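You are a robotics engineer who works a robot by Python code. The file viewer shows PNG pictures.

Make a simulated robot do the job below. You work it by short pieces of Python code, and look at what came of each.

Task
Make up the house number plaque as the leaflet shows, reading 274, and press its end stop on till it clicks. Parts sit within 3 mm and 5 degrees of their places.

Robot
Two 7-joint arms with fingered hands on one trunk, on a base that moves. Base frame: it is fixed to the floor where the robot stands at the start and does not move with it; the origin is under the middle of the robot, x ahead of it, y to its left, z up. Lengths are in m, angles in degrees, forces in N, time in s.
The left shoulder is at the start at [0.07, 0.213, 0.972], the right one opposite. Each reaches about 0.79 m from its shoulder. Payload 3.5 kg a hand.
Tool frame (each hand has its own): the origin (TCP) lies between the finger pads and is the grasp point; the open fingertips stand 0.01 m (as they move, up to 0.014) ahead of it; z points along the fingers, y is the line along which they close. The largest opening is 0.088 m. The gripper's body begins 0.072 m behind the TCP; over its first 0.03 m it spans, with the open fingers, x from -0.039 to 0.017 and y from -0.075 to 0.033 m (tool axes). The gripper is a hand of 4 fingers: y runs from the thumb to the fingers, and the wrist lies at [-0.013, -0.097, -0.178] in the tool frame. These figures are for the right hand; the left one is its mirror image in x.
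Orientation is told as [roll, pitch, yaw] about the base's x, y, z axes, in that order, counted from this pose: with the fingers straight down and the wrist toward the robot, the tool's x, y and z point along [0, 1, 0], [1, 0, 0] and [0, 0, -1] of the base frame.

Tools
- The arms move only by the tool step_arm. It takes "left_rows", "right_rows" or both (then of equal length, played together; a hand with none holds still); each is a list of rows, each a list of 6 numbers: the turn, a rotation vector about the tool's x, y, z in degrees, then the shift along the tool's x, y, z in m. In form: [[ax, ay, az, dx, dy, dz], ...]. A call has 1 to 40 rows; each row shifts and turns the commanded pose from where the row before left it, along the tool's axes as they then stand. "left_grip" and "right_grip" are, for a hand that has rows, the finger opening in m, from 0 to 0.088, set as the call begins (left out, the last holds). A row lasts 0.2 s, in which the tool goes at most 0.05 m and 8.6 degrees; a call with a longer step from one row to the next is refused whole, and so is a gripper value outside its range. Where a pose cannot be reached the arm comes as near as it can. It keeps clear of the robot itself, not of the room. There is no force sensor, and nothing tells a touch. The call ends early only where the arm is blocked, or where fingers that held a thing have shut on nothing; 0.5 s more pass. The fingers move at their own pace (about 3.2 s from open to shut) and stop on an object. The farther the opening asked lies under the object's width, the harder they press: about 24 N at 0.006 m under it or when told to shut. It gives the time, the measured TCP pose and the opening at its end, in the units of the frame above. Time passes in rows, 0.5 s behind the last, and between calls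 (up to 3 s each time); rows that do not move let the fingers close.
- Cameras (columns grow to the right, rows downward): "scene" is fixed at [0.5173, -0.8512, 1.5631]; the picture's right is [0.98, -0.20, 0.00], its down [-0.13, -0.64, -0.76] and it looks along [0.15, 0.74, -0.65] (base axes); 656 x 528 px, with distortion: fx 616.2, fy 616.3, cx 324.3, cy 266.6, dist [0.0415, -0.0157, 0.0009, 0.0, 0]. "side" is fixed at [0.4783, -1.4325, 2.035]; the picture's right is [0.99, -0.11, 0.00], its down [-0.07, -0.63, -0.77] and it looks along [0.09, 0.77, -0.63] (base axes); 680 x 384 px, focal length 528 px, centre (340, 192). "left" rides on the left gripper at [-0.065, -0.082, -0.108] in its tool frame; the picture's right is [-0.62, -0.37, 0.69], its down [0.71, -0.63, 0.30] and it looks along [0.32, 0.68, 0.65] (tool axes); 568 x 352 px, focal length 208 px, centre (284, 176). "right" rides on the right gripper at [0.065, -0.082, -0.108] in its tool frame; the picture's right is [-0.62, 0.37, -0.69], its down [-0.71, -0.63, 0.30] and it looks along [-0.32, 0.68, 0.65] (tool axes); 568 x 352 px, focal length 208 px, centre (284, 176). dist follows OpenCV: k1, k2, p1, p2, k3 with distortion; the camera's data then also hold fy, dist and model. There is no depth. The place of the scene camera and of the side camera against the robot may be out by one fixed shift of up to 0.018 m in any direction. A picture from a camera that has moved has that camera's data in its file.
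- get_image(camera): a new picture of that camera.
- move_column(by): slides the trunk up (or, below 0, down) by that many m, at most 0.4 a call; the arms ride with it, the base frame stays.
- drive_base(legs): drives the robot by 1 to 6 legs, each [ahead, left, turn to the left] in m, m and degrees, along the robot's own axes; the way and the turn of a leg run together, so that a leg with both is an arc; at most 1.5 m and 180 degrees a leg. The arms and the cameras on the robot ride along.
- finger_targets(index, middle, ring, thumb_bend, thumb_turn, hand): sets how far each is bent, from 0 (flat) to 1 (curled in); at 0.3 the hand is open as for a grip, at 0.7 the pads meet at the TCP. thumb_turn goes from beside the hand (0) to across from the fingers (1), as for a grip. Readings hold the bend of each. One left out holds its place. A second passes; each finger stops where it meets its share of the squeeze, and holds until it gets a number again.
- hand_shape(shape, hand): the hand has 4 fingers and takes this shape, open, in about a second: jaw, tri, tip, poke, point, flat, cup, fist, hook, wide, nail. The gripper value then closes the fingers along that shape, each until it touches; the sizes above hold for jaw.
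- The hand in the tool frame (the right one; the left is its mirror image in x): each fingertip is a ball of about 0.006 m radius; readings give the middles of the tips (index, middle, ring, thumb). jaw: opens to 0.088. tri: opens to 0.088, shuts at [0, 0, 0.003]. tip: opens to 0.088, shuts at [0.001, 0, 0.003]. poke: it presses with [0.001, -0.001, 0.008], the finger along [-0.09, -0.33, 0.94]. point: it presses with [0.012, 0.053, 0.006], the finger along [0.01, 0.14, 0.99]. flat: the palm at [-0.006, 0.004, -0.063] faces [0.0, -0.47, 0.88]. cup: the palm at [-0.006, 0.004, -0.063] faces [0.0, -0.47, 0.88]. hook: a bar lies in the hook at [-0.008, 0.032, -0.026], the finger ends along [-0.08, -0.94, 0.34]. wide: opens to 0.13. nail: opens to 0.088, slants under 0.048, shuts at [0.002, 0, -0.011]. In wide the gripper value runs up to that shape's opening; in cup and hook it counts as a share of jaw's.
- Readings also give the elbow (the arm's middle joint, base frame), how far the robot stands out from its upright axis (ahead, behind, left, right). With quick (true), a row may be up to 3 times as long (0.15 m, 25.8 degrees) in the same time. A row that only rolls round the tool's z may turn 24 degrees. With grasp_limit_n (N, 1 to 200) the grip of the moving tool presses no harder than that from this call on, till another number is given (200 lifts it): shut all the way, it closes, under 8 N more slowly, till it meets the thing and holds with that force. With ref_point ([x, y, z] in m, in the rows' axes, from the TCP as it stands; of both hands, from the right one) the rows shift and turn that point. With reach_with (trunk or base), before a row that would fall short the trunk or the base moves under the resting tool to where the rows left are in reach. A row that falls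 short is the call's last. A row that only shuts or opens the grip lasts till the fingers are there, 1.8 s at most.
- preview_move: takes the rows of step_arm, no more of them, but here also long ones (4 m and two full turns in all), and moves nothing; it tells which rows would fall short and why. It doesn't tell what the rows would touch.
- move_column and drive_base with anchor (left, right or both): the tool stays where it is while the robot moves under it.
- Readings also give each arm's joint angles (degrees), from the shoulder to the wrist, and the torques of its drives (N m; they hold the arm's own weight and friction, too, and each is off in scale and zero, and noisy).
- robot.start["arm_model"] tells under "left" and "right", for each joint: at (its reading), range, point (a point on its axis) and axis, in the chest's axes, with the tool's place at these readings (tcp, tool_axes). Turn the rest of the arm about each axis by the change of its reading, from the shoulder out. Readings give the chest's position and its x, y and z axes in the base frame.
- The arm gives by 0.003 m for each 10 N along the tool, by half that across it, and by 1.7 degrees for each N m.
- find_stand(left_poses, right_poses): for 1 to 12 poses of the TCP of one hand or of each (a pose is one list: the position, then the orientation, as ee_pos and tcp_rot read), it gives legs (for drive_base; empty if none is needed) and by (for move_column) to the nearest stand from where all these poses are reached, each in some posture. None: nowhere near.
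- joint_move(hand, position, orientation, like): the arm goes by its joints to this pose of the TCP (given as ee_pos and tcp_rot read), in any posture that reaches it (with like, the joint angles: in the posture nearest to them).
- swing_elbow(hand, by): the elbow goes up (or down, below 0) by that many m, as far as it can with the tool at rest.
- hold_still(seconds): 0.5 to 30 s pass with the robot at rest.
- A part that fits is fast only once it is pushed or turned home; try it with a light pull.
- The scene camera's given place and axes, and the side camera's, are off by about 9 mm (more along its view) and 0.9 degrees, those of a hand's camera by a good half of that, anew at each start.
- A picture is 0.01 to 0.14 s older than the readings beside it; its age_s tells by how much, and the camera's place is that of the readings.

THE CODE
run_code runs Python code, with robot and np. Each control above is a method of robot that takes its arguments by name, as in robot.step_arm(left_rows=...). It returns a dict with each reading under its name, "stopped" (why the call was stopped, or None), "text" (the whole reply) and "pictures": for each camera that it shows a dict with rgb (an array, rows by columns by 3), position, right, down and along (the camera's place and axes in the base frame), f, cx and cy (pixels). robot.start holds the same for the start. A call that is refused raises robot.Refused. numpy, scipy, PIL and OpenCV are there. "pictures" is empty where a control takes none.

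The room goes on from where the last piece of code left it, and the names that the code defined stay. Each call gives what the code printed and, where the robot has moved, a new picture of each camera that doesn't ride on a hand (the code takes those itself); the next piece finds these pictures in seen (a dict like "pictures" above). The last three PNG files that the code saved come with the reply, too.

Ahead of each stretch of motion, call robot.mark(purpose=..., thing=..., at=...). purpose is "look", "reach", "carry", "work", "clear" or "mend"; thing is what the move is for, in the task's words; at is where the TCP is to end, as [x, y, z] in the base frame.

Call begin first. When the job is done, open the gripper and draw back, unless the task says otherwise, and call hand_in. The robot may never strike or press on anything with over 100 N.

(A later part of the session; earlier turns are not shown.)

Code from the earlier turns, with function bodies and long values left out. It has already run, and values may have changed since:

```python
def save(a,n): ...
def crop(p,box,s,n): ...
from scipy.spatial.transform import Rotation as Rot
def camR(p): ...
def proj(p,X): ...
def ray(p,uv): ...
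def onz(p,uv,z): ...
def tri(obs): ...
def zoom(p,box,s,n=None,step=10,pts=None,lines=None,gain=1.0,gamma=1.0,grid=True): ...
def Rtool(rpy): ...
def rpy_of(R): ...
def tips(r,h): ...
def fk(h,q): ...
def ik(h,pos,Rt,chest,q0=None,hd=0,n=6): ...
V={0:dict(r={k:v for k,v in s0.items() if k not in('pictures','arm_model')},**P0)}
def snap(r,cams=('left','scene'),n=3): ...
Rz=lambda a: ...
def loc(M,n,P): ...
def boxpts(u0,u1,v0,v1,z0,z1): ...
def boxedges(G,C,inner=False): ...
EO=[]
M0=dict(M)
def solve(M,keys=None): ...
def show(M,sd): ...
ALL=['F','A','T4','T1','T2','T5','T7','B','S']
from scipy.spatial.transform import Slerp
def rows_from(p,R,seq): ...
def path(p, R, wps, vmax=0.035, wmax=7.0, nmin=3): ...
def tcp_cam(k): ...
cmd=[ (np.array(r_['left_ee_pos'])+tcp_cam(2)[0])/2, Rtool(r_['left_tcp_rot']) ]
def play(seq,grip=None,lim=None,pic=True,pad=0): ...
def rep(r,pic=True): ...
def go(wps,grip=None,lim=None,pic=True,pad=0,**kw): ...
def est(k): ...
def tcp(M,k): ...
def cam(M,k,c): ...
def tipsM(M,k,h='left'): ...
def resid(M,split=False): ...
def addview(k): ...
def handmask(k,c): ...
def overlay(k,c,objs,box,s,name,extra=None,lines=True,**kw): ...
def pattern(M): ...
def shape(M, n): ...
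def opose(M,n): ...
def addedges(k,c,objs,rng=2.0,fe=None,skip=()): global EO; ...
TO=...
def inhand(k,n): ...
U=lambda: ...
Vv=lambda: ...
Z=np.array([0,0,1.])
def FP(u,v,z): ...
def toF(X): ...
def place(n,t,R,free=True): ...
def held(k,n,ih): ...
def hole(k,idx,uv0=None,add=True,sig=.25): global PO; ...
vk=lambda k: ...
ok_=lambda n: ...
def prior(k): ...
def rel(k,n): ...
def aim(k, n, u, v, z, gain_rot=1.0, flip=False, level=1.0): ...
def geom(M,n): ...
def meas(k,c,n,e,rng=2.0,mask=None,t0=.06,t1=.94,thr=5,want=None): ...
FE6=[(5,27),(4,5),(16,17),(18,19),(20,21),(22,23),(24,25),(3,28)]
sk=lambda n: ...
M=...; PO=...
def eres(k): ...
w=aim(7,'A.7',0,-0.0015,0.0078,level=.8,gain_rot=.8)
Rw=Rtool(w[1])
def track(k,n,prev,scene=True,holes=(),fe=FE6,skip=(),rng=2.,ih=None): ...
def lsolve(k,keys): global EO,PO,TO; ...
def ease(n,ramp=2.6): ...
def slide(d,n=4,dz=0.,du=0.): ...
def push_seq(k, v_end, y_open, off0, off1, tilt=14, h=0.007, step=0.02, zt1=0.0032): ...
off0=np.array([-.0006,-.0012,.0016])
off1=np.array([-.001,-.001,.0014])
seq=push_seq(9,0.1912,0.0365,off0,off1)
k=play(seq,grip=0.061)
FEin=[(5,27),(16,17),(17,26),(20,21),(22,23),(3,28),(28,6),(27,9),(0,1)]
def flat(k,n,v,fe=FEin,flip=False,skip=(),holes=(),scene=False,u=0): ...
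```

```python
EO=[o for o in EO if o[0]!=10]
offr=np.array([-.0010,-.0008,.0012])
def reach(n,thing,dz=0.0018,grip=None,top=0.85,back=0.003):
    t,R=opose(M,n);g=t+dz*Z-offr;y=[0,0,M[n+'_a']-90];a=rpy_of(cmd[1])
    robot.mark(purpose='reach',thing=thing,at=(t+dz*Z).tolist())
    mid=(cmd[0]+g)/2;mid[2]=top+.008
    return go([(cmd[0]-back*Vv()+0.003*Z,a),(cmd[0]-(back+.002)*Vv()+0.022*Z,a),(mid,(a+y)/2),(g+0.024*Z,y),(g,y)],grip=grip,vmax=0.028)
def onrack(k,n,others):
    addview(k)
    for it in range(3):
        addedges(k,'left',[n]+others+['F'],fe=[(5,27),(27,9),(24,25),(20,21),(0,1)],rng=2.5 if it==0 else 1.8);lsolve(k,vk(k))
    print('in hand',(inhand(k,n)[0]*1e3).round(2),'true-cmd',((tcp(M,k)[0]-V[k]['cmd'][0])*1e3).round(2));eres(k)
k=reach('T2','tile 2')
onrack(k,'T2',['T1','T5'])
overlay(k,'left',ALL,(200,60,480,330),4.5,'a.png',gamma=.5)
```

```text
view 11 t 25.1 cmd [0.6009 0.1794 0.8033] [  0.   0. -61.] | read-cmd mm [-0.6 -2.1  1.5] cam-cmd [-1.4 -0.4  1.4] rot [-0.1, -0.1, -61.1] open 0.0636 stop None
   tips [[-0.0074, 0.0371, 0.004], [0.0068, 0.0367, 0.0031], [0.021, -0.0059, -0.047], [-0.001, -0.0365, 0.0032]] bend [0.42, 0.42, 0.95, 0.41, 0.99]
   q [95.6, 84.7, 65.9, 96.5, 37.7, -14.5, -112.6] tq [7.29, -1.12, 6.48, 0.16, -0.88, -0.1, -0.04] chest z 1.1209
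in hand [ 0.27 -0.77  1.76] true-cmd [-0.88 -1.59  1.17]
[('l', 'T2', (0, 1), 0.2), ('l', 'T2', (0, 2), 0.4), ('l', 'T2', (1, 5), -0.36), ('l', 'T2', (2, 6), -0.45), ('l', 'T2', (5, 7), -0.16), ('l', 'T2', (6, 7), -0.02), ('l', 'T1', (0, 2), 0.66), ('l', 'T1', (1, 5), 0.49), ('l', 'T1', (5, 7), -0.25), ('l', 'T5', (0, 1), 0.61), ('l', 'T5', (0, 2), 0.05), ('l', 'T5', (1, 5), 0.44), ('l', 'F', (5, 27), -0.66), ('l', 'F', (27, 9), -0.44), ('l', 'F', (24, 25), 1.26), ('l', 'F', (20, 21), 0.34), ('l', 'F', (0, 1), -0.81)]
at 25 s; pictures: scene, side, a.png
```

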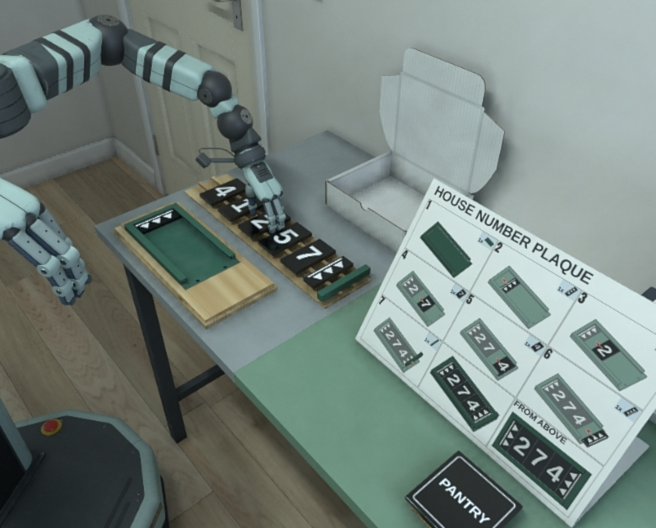

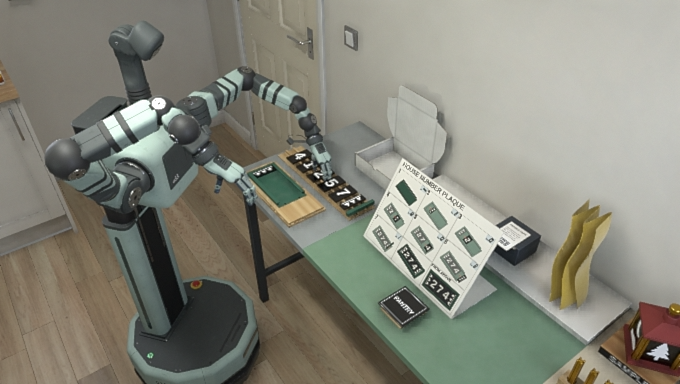

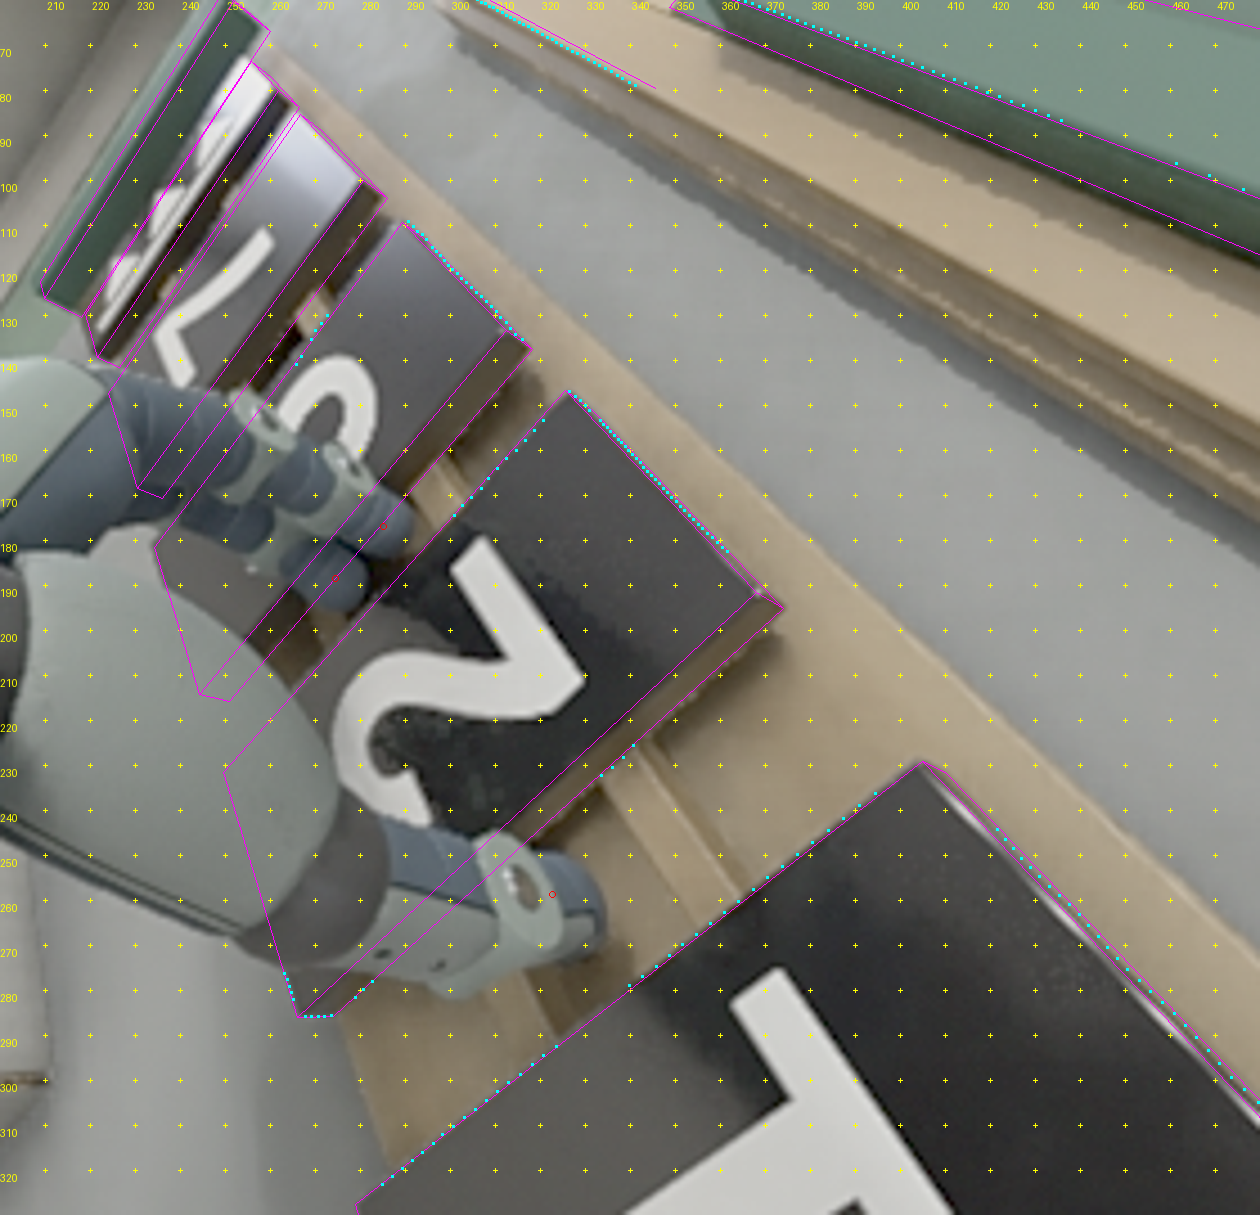

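```python
EO=[o for o in EO if not(o[0]==11 and o[3]==(24,25))]
offa=np.array([-.0007,-.0013,.0017])
def carry(n,kg,thing,v,h=0.003,flip=False):
    k=play([],grip=0.0,lim=9,pad=4)
    w=M['wt'] if n[0]=='T' else M['wb']
    assert abs(V[k]['r']['left_opening']-w)<0.007
    ih=inhand(kg,n);y=[0,0,M['F_a']-90];g=FP(0,v,M['zf']+M['tt']+h)-Rtool(y)@(ih[0]*[1,0,1])-offa
    robot.mark(purpose='carry',thing=thing,at=(g+offa-h*Z).tolist())
    mid=(cmd[0]+g)/2;mid[2]=.850
    k=go([(cmd[0]+0.028*Z,rpy_of(cmd[1])),(mid,y),(g+0.022*Z-.002*Vv(),y),(g,y)],vmax=0.028)
    return k,ih
k,ih=carry('T2',11,'tile 2',-0.017)
n=f'T2.{k}'
track(k,n,(7,'A.7'),ih=ih,rng=2.5)
overlay(k,'left',['F',n],(220,100,420,320),6,'a.png',gamma=.5)
overlay(k,'scene',['F',n],(170,225,270,310),12,'b.png')
```

```text
view 12 t 27.2 cmd [0.6009 0.1794 0.8033] [  0.   0. -61.] | read-cmd mm [-0.7 -2.   1.6] cam-cmd [-1.5 -0.3  1.5] rot [-0.3, -0.1, -61.0] open 0.0447 stop None
   tips [[-0.0063, 0.0261, 0.0034], [0.0077, 0.0253, 0.002], [0.0197, -0.0061, -0.0522], [0.0001, -0.0317, 0.0031]] bend [0.51, 0.52, 1.0, 0.48, 1.0]
   q [95.6, 84.8, 65.9, 96.6, 37.7, -14.4, -112.6] tq [8.01, -1.82, 6.74, 0.1, -0.79, -0.21, -0.02] chest z 1.1209
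view 13 t 30.0 cmd [0.4954 0.0186 0.81  ] [  0.    0.  -61.1] | read-cmd mm [-1.2 -1.6  0.5] cam-cmd [-1.5 -0.7  1.8] rot [-0.3, -0.1, -61.0] open 0.0435 stop None
   tips [[-0.0063, 0.0261, 0.0034], [0.0077, 0.0253, 0.002], [0.0213, -0.0041, -0.0559], [-0.0004, -0.0317, 0.0017]] bend [0.51, 0.51, 1.0, 0.5, 1.0]
   q [95.7, 73.5, 63.3, 127.5, 34.0, 17.4, -85.9] tq [8.44, -0.81, 6.06, 0.81, -1.04, -0.1, -0.04] chest z 1.1209
T2.13 top centre in frame mm [ -0.94 -13.37  10.35] rpy [-0.65  0.98 -0.26] | in hand [-0.11 -3.14  2.32] | true-cmd [-1.4  -1.13  1.62] [-0.16 -0.02  0.19]
  tips [[-7.0, -42.6, 9.3], [7.0, -41.8, 10.7], [-1.3, 15.2, 11.0]]
[('l', 'T2.13', (0, 1), 0.26), ('l', 'T2.13', (0, 2), 0.28), ('l', 'T2.13', (1, 5), 0.13), ('l', 'T2.13', (2, 6), -0.14), ('l', 'T2.13', (5, 7), -0.02), ('l', 'F', (5, 27), -0.07), ('l', 'F', (4, 5), -0.03), ('l', 'F', (16, 17), -0.01), ('l', 'F', (18, 19), 0.06), ('l', 'F', (20, 21), 0.0), ('l', 'F', (22, 23), -0.0), ('l', 'F', (24, 25), -0.04), ('l', 'F', (3, 28), 0.06), ('s', 'T2.13', (0, 2), -0.11), ('s', 'T2.13', (0, 4), 0.14), ('s', 'T2.13', (3, 7), -0.07), ('s', 'T2.13', (5, 7), -0.01)]
at 30 s; pictures: scene, side, a.png, b.png
```

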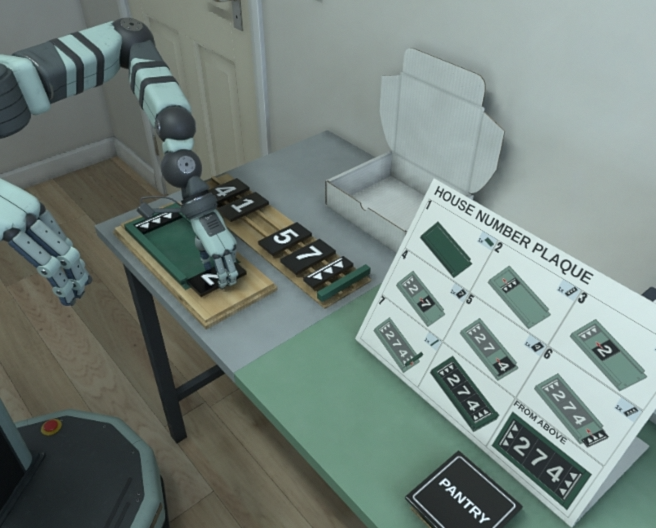

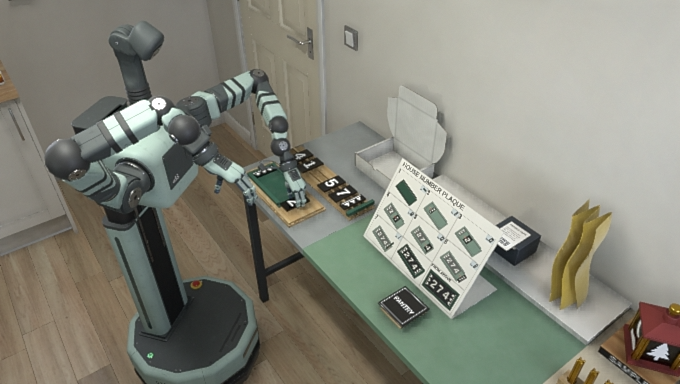

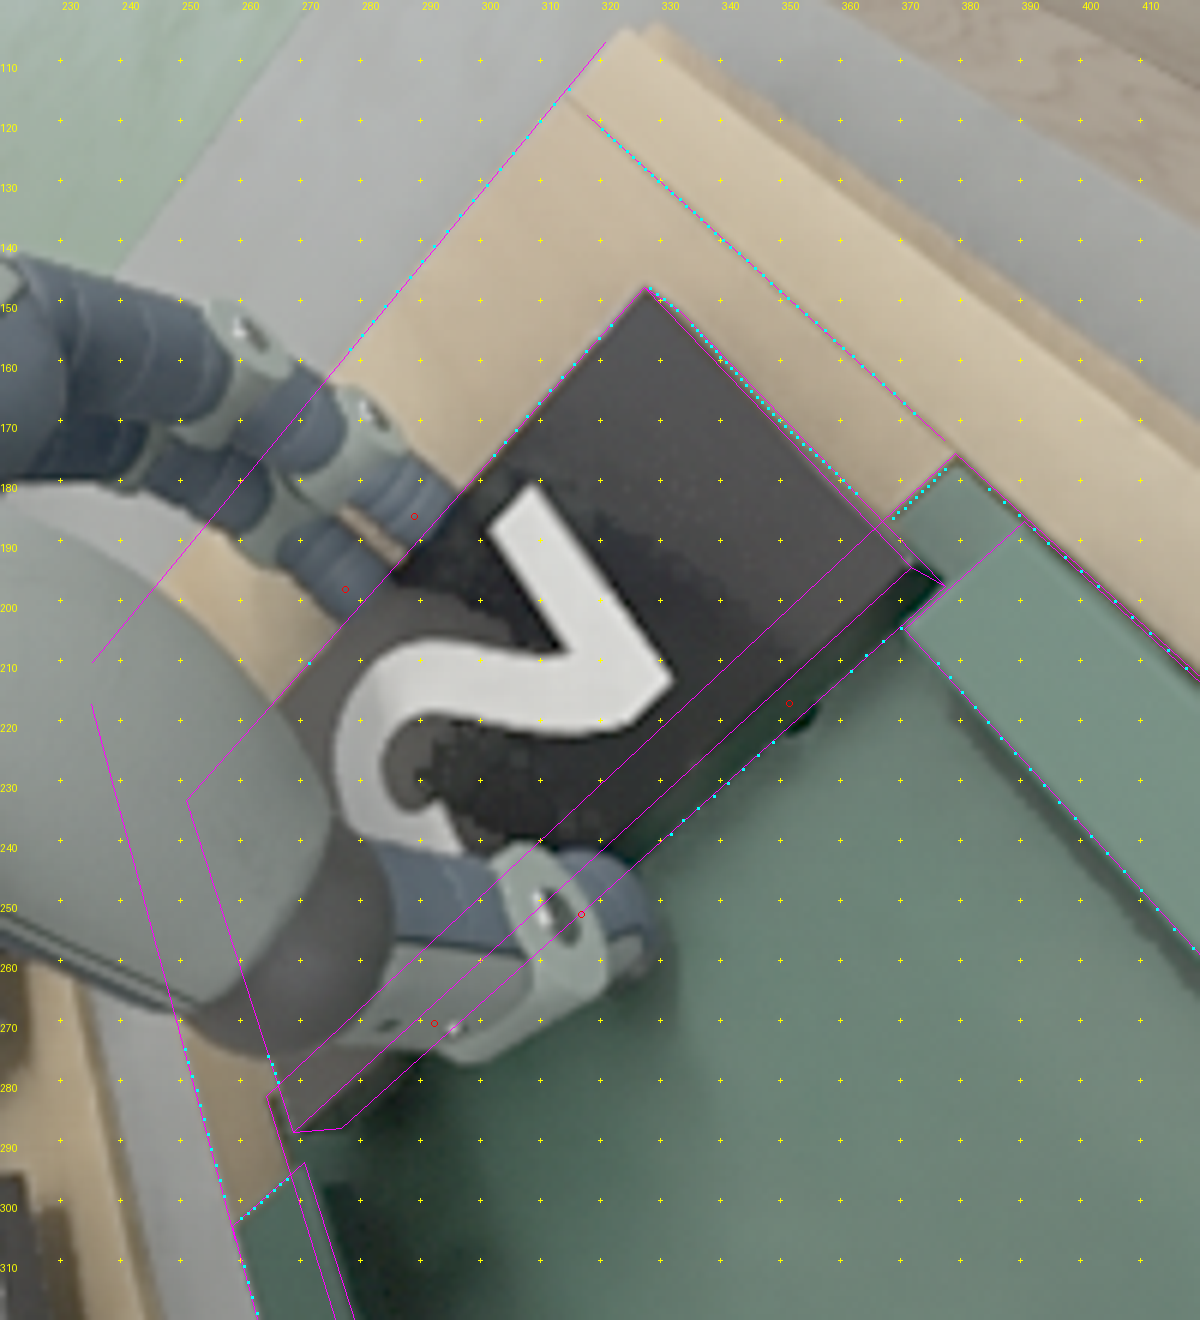

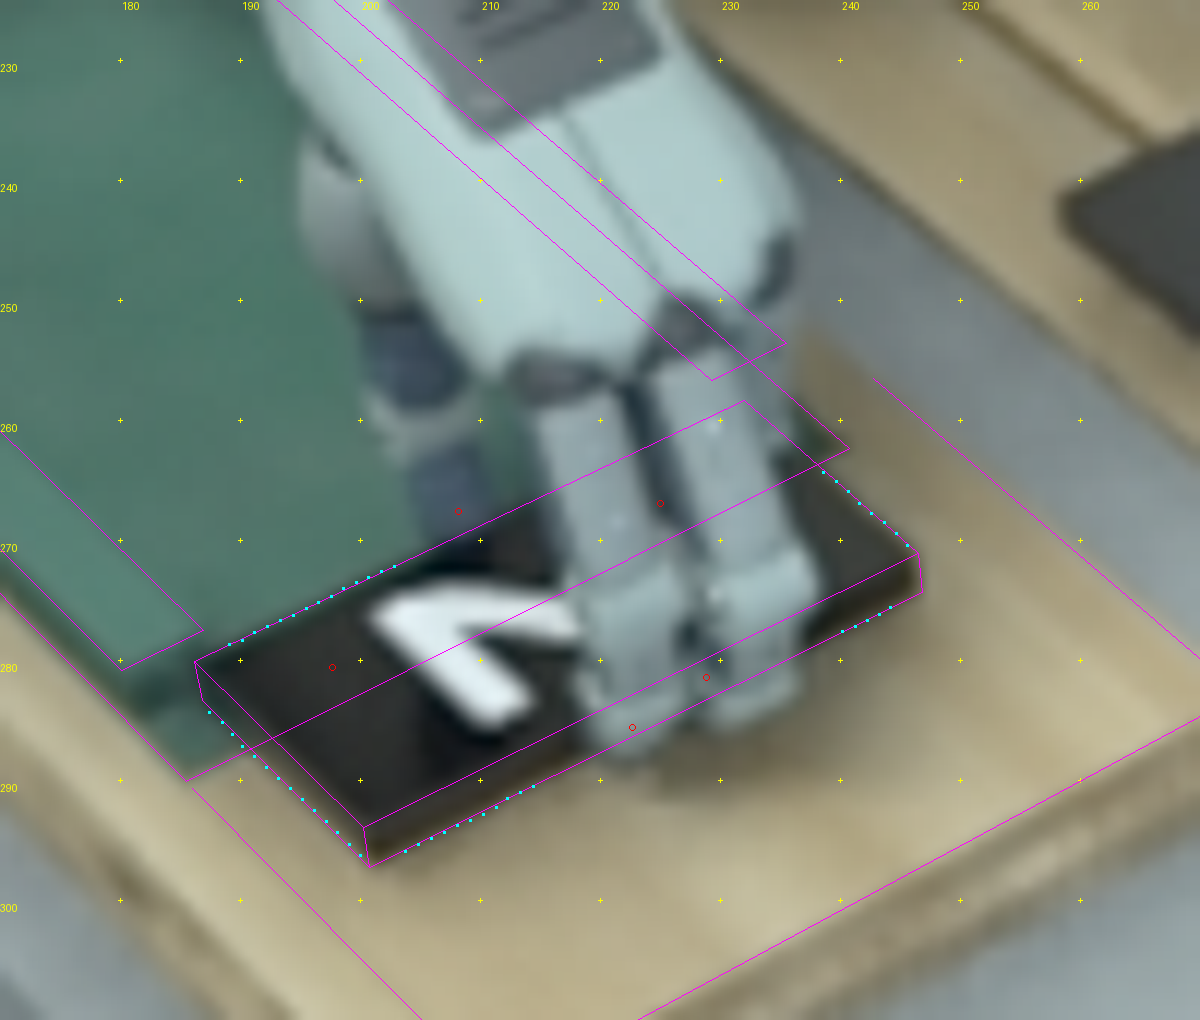

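```python
def enter(k,n,thing,vfin,flip=False,z=0.0079,depth=0.006,du=0.):
    w2=(M['wt'] if n[0]=='T' else M['wb'])/2;v=toF(opose(M,n)[0])[1]
    robot.mark(purpose='work',thing=thing,at=FP(0,vfin,0.809).tolist())
    v1=max(v+.0005,M['v0']-w2-0.0035);D=M['v0']-w2+depth-v1
    w=aim(k,n,du,v1,z,level=.8,gain_rot=.8,flip=flip);Rw=Rtool(w[1])
    return play([(w[0],Rw)]+[(w[0]+d*D*Vv(),Rw) for d in(.06,.22,.45,.75,1)])
k0,n0=k,n
k=enter(k0,n0,'tile 2',0.173);n=f'T2.{k}'
track(k,n,(k0,n0))
overlay(k,'left',['F',n],(220,100,420,320),5,'a.png',gamma=.5)
```

```text
view 14 t 31.5 cmd [0.4911 0.0283 0.8075] [  0.8   0.5 -60.9] | read-cmd mm [-0.9 -2.4  2.1] cam-cmd [-0.5 -0.4  3.6] rot [0.9, 0.4, -60.9] open 0.0436 stop None
   tips [[-0.0063, 0.0261, 0.0034], [0.0077, 0.0253, 0.002], [0.0213, -0.0041, -0.0559], [-0.0004, -0.0317, 0.0017]] bend [0.51, 0.51, 1.0, 0.5, 1.0]
   q [95.9, 75.1, 62.7, 128.7, 34.3, 18.3, -87.3] tq [8.29, -1.03, 5.71, 1.17, -0.83, -0.08, -0.03] chest z 1.1209
T2.14 top centre in frame mm [ 0.43 -3.69  8.13] rpy [-0.58 -0.01 -0.31] | in hand [-0.06 -3.    2.42] | true-cmd [-0.73 -1.63  1.96] [ 0.08 -0.14  0.01]
  tips [[-5.7, -32.8, 6.9], [8.3, -32.0, 8.5], [-0.0, 25.0, 9.0]]
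[('l', 'T2.14', (0, 1), 0.31), ('l', 'T2.14', (0, 2), 0.3), ('l', 'T2.14', (1, 5), 0.05), ('l', 'T2.14', (2, 6), -0.08), ('l', 'F', (5, 27), -0.01), ('l', 'F', (4, 5), 0.05), ('l', 'F', (16, 17), -0.05), ('l', 'F', (18, 19), -0.08), ('l', 'F', (20, 21), 0.04), ('l', 'F', (22, 23), 0.08), ('l', 'F', (24, 25), -0.01), ('l', 'F', (3, 28), 0.01), ('s', 'T2.14', (0, 2), -0.11), ('s', 'T2.14', (0, 4), 0.1), ('s', 'T2.14', (3, 7), -0.06), ('s', 'T2.14', (5, 7), -0.0)]
at 32 s; pictures: scene, side, a.png
```

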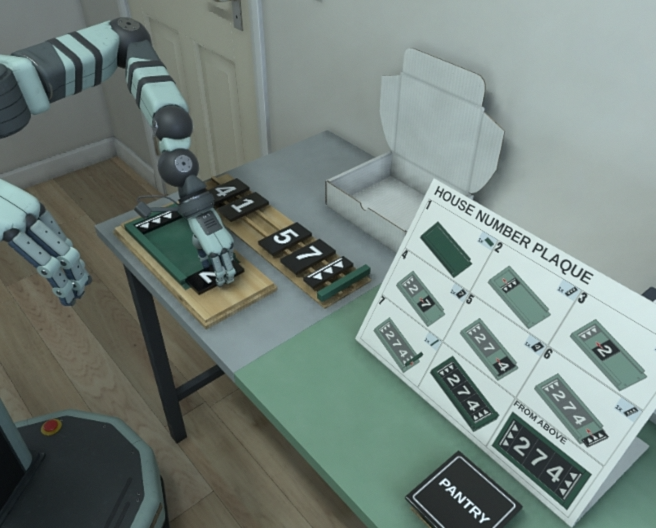

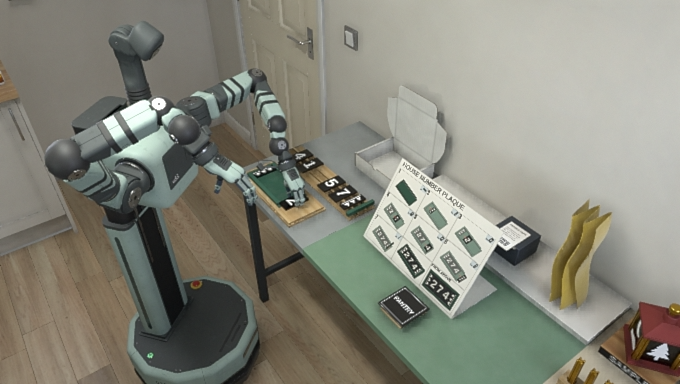

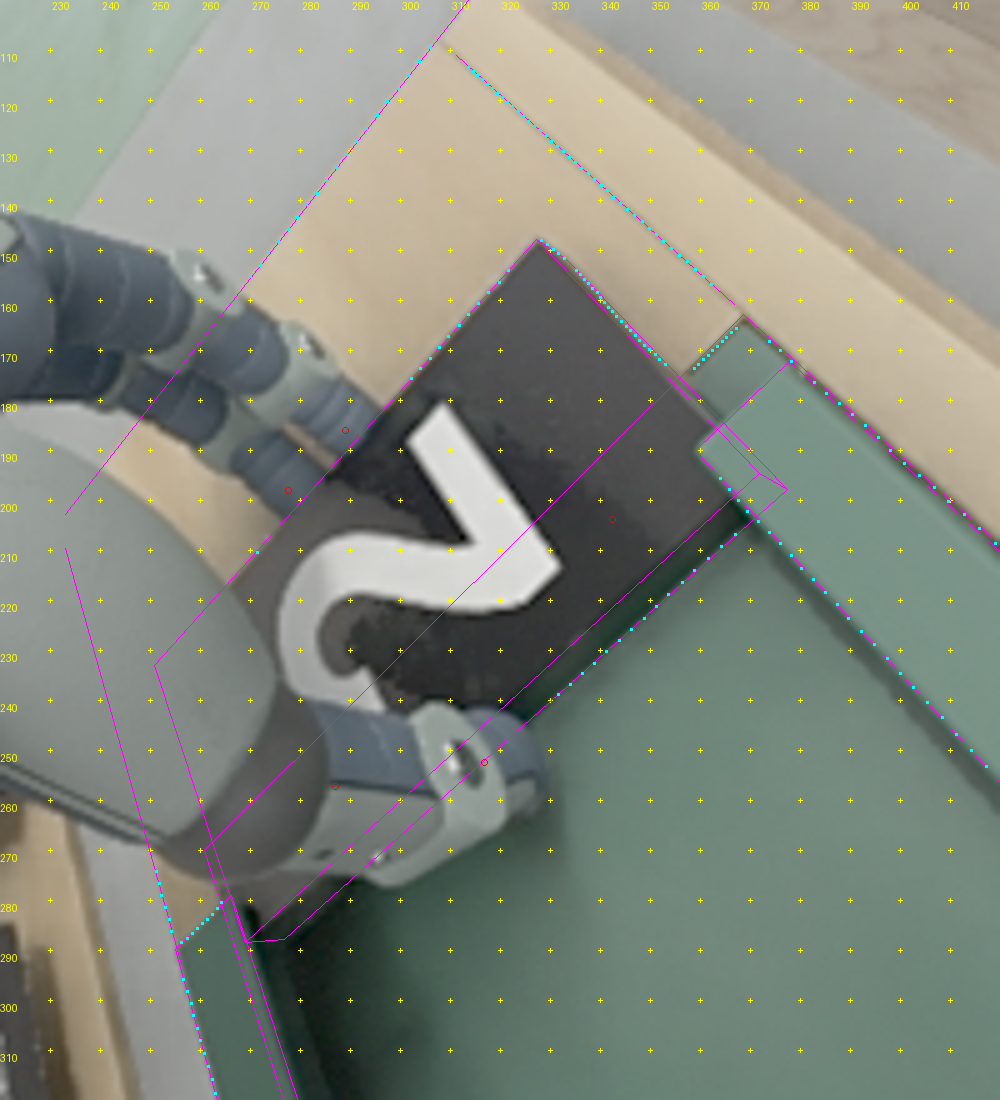

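```python
k=play(slide(0.032,dz=0.0001,du=-0.0002),pic=False)
off1=np.array([-.0002,-.0006,.0015])
k=play(push_seq(k,0.1420,0.0368,off0,off1,h=0.0072),grip=0.061)
n=f'T2.{k}';flat(k,n,0.173,skip=[(n,(2,6))])
overlay(k,'left',['F',n,'A.10'],(220,100,440,340),5,'a.png',gamma=.5)
zoom(V[k]['left'],(220,100,440,340),5,'b.png',gamma=.5,grid=False)
```

```text
view 15 t 32.7 cmd [0.4755 0.0562 0.8076] [  0.8   0.5 -60.9] | read-cmd mm [-1.  -1.3  2.8] cam-cmd [-1.4  0.9  2.8] rot [0.9, 0.3, -61.1] open 0.0436 stop None
   tips [[-0.0063, 0.0261, 0.0034], [0.0077, 0.0253, 0.002], [0.0213, -0.0041, -0.0559], [-0.0004, -0.0317, 0.0017]] bend [0.51, 0.52, 1.0, 0.49, 1.0]
   q [96.6, 82.9, 61.5, 132.3, 34.9, 17.3, -91.8] tq [7.28, -1.49, 5.77, 1.34, -0.91, -0.13, 0.01] chest z 1.1209
view 16 t 35.8 cmd [0.4015 0.1879 0.8166] [  0.   14.  -61.1] | read-cmd mm [-0.6 -1.6  2. ] cam-cmd [-0.9 -0.3  2.7] rot [-0.2, 13.9, -61.1] open 0.0619 stop None
   tips [[-0.0078, 0.0365, 0.0031], [0.0072, 0.0374, 0.0038], [0.0204, -0.0058, -0.0475], [-0.0007, -0.0379, 0.0035]] bend [0.41, 0.41, 0.95, 0.42, 0.99]
   q [99.4, 108.6, 71.1, 140.3, 62.7, 6.2, -99.5] tq [1.66, -1.79, 4.75, 0.83, -0.12, -0.03, -0.01] chest z 1.1213
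T2.16 top centre in frame mm [ -0.03 171.78   8.  ] rpy [ 0.    0.   -1.54] | in hand [-0.19  8.46 10.2 ] | true-cmd [-0.33  0.03  2.22] [-0.22 -0.1   0.03]
  tips [[-7.6, 142.8, 8.2], [7.4, 142.2, 7.2], [-0.5, 215.2, 25.6]]
[('l', 'F', (16, 17), 0.42), ('l', 'F', (17, 26), 0.12), ('l', 'F', (20, 21), 0.06), ('l', 'F', (22, 23), 0.09), ('l', 'F', (3, 28), -0.5), ('l', 'F', (28, 6), -0.17), ('l', 'F', (27, 9), 0.03), ('l', 'F', (0, 1), 0.02), ('l', 'T2.16', (1, 5), 0.0)]
at 36 s; pictures: scene, side, a.png, b.png
```

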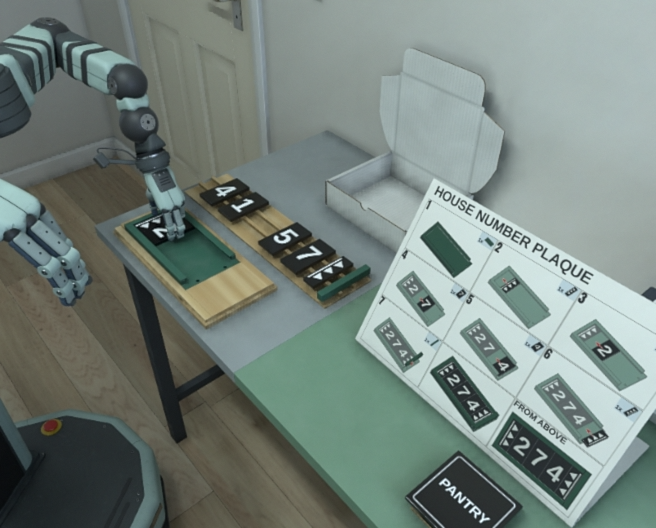

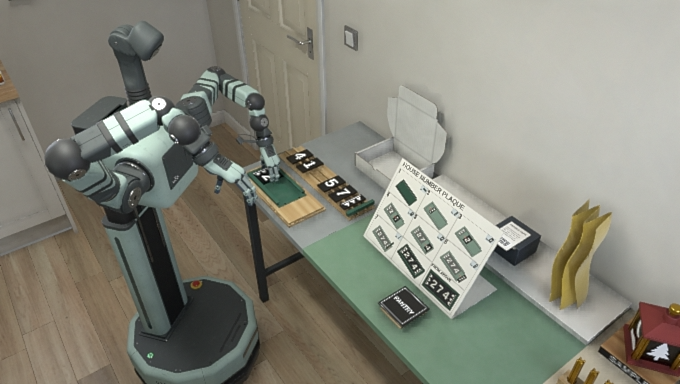

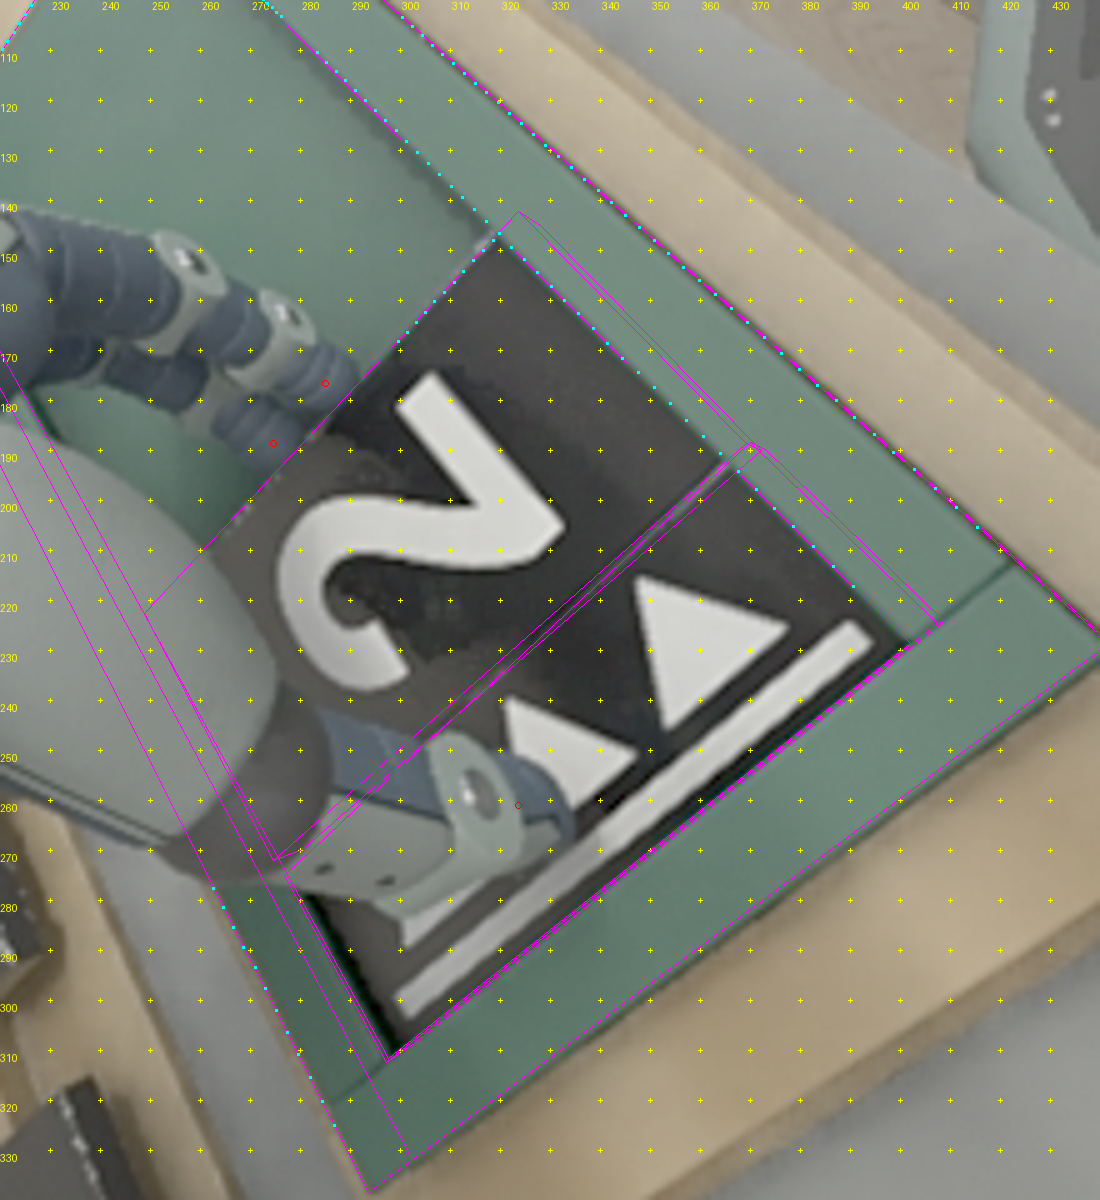

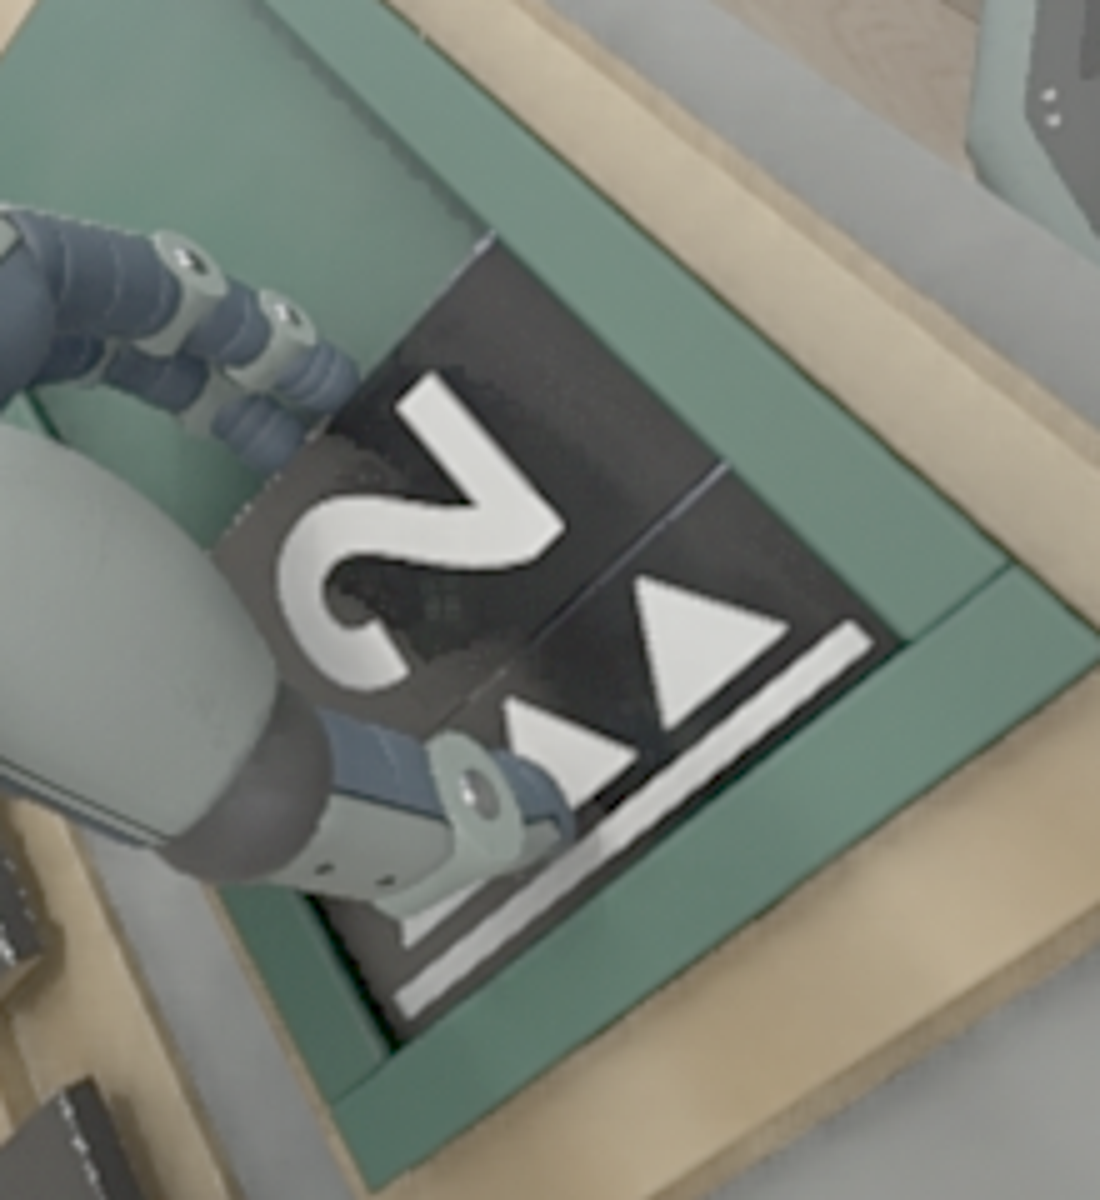

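```python
EO=[o for o in EO if o[0]!=16]
offr=np.array([-.0009,-.0015,.0013])
k=reach('T7','tile 7',dz=0.0016)
def onrack(k,n,others,fe=[(5,27),(27,9),(20,21)]):
    addview(k)
    for it in range(3):
        addedges(k,'left',[n]+others+['F'],fe=fe,rng=2.5 if it==0 else 1.8);lsolve(k,vk(k))
    print('in hand',(inhand(k,n)[0]*1e3).round(2),'true-cmd',((tcp(M,k)[0]-V[k]['cmd'][0])*1e3).round(2));eres(k)
onrack(k,'T7',['T5','B'])
overlay(k,'left',['F','T5','T7','B','S'],(200,60,480,330),4.5,'a.png',gamma=.5)
```

```text
view 17 t 39.3 cmd [0.6705 0.0549 0.803 ] [  0.    0.  -60.9] | read-cmd mm [-0.9 -0.3  1.8] cam-cmd [-1.6 -0.3  1.7] rot [0.1, 0.1, -61.2] open 0.0608 stop None
   tips [[-0.0078, 0.0365, 0.0031], [0.0072, 0.0374, 0.0038], [0.0204, -0.0058, -0.0475], [-0.0007, -0.0379, 0.0035]] bend [0.42, 0.42, 0.95, 0.42, 0.99]
   q [90.2, 60.7, 71.0, 82.8, 35.0, -11.0, -101.2] tq [12.32, -0.5, 6.62, -0.11, -0.95, -0.04, 0.03] chest z 1.1195
in hand [0.76 1.19 1.77] true-cmd [-2.15 -0.84  1.47]
[('l', 'T7', (0, 1), 0.38), ('l', 'T7', (0, 2), 0.4), ('l', 'T7', (1, 5), -0.29), ('l', 'T7', (2, 6), -0.72), ('l', 'T7', (6, 7), -0.46), ('l', 'T5', (0, 2), -0.06), ('l', 'T5', (1, 5), 0.64), ('l', 'T5', (5, 7), -0.07), ('l', 'B', (0, 1), 0.69), ('l', 'B', (0, 2), 0.11), ('l', 'B', (1, 5), 0.11), ('l', 'B', (2, 6), 0.27), ('l', 'B', (8, 9), 0.05), ('l', 'B', (9, 10), 0.0), ('l', 'B', (10, 8), 0.02), ('l', 'B', (17, 18), 0.03), ('l', 'B', (19, 20), -0.06), ('l', 'F', (20, 21), -0.12)]
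at 39 s; pictures: scene, side, a.png
```

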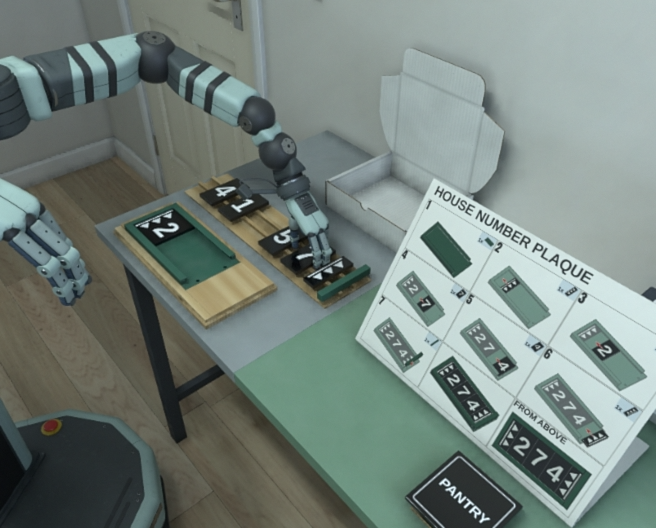

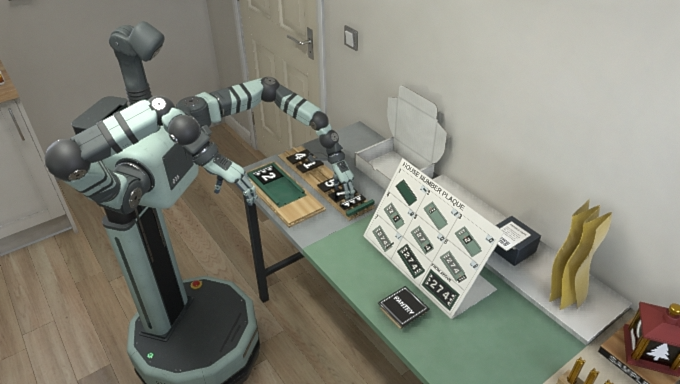

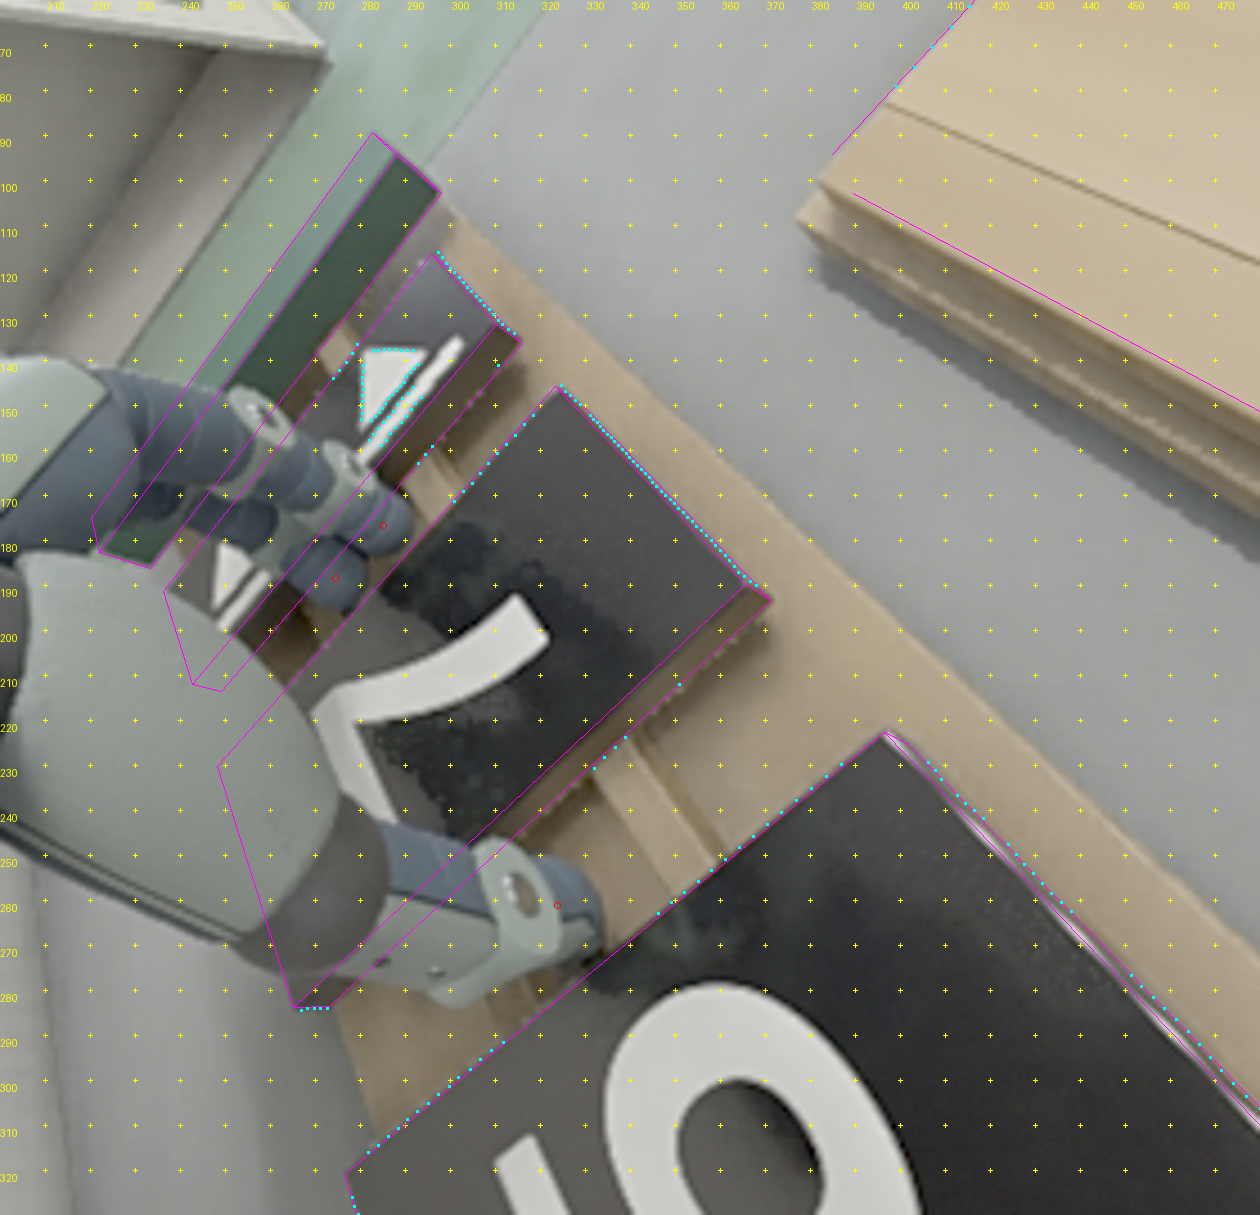

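```python
offa=np.array([-.0011,-.0013,.0017])
k,ih=carry('T7',17,'tile 7',-0.018)
n=f'T7.{k}'
T=np.array(V[k]['r']['left_fingertips']);ih[0][1]=(T[:2,1].mean()+T[3,1])/2
track(k,n,(13,'T2.13'),ih=ih,rng=2.5)
overlay(k,'left',['F',n],(220,100,420,320),5,'a.png',gamma=.5)
overlay(k,'scene',['F',n],(170,225,270,310),9,'b.png')
```

```text
view 18 t 41.1 cmd [0.6705 0.0549 0.803 ] [  0.    0.  -60.9] | read-cmd mm [-1.1 -0.6  1.5] cam-cmd [-1.7 -0.6  1.5] rot [0.1, 0.0, -60.9] open 0.0445 stop None
   tips [[-0.0066, 0.0276, 0.0032], [0.0065, 0.0274, 0.0026], [0.0214, -0.0063, -0.0518], [0.0004, -0.0307, 0.0015]] bend [0.5, 0.5, 1.0, 0.5, 1.0]
   q [90.2, 60.7, 71.0, 82.9, 34.9, -10.9, -101.1] tq [12.76, -0.69, 6.79, -0.37, -0.95, -0.16, 0.0] chest z 1.1195
view 19 t 43.8 cmd [0.4958 0.0175 0.81  ] [  0.    0.  -61.1] | read-cmd mm [-1.5  0.9  2.3] cam-cmd [-1.3  1.4  2.8] rot [0.1, -0.1, -60.9] open 0.0445 stop None
   tips [[-0.0066, 0.0276, 0.0032], [0.0084, 0.0285, 0.0032], [0.0207, -0.0041, -0.055], [0.0004, -0.03, 0.003]] bend [0.5, 0.5, 1.0, 0.49, 1.0]
   q [90.7, 74.1, 69.7, 127.6, 36.1, 17.8, -86.3] tq [8.32, -0.1, 6.17, 0.91, -0.98, -0.09, -0.02] chest z 1.1203
T7.19 top centre in frame mm [  1.86 -15.68  11.55] rpy [-0.62  0.13 -1.7 ] | in hand [ 2.22 -1.12  1.7 ] | true-cmd [-1.32 -0.06  2.16] [ 0.21 -0.07  0.19]
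  tips [[-6.9, -44.4, 10.0], [8.1, -45.3, 10.1], [-0.1, 13.2, 10.2]]
[('l', 'T7.19', (0, 1), 0.33), ('l', 'T7.19', (0, 2), 0.32), ('l', 'T7.19', (1, 5), 0.03), ('l', 'T7.19', (2, 6), -0.05), ('l', 'T7.19', (5, 7), -0.06), ('l', 'F', (5, 27), -0.04), ('l', 'F', (4, 5), -0.03), ('l', 'F', (16, 17), -0.04), ('l', 'F', (18, 19), -0.01), ('l', 'F', (20, 21), 0.03), ('l', 'F', (22, 23), -0.0), ('l', 'F', (24, 25), 0.01), ('l', 'F', (3, 28), 0.03), ('s', 'T7.19', (0, 2), -0.13), ('s', 'T7.19', (0, 4), 0.04), ('s', 'T7.19', (3, 7), -0.09), ('s', 'T7.19', (5, 7), -0.02)]
at 44 s; pictures: scene, side, a.png, b.png
```

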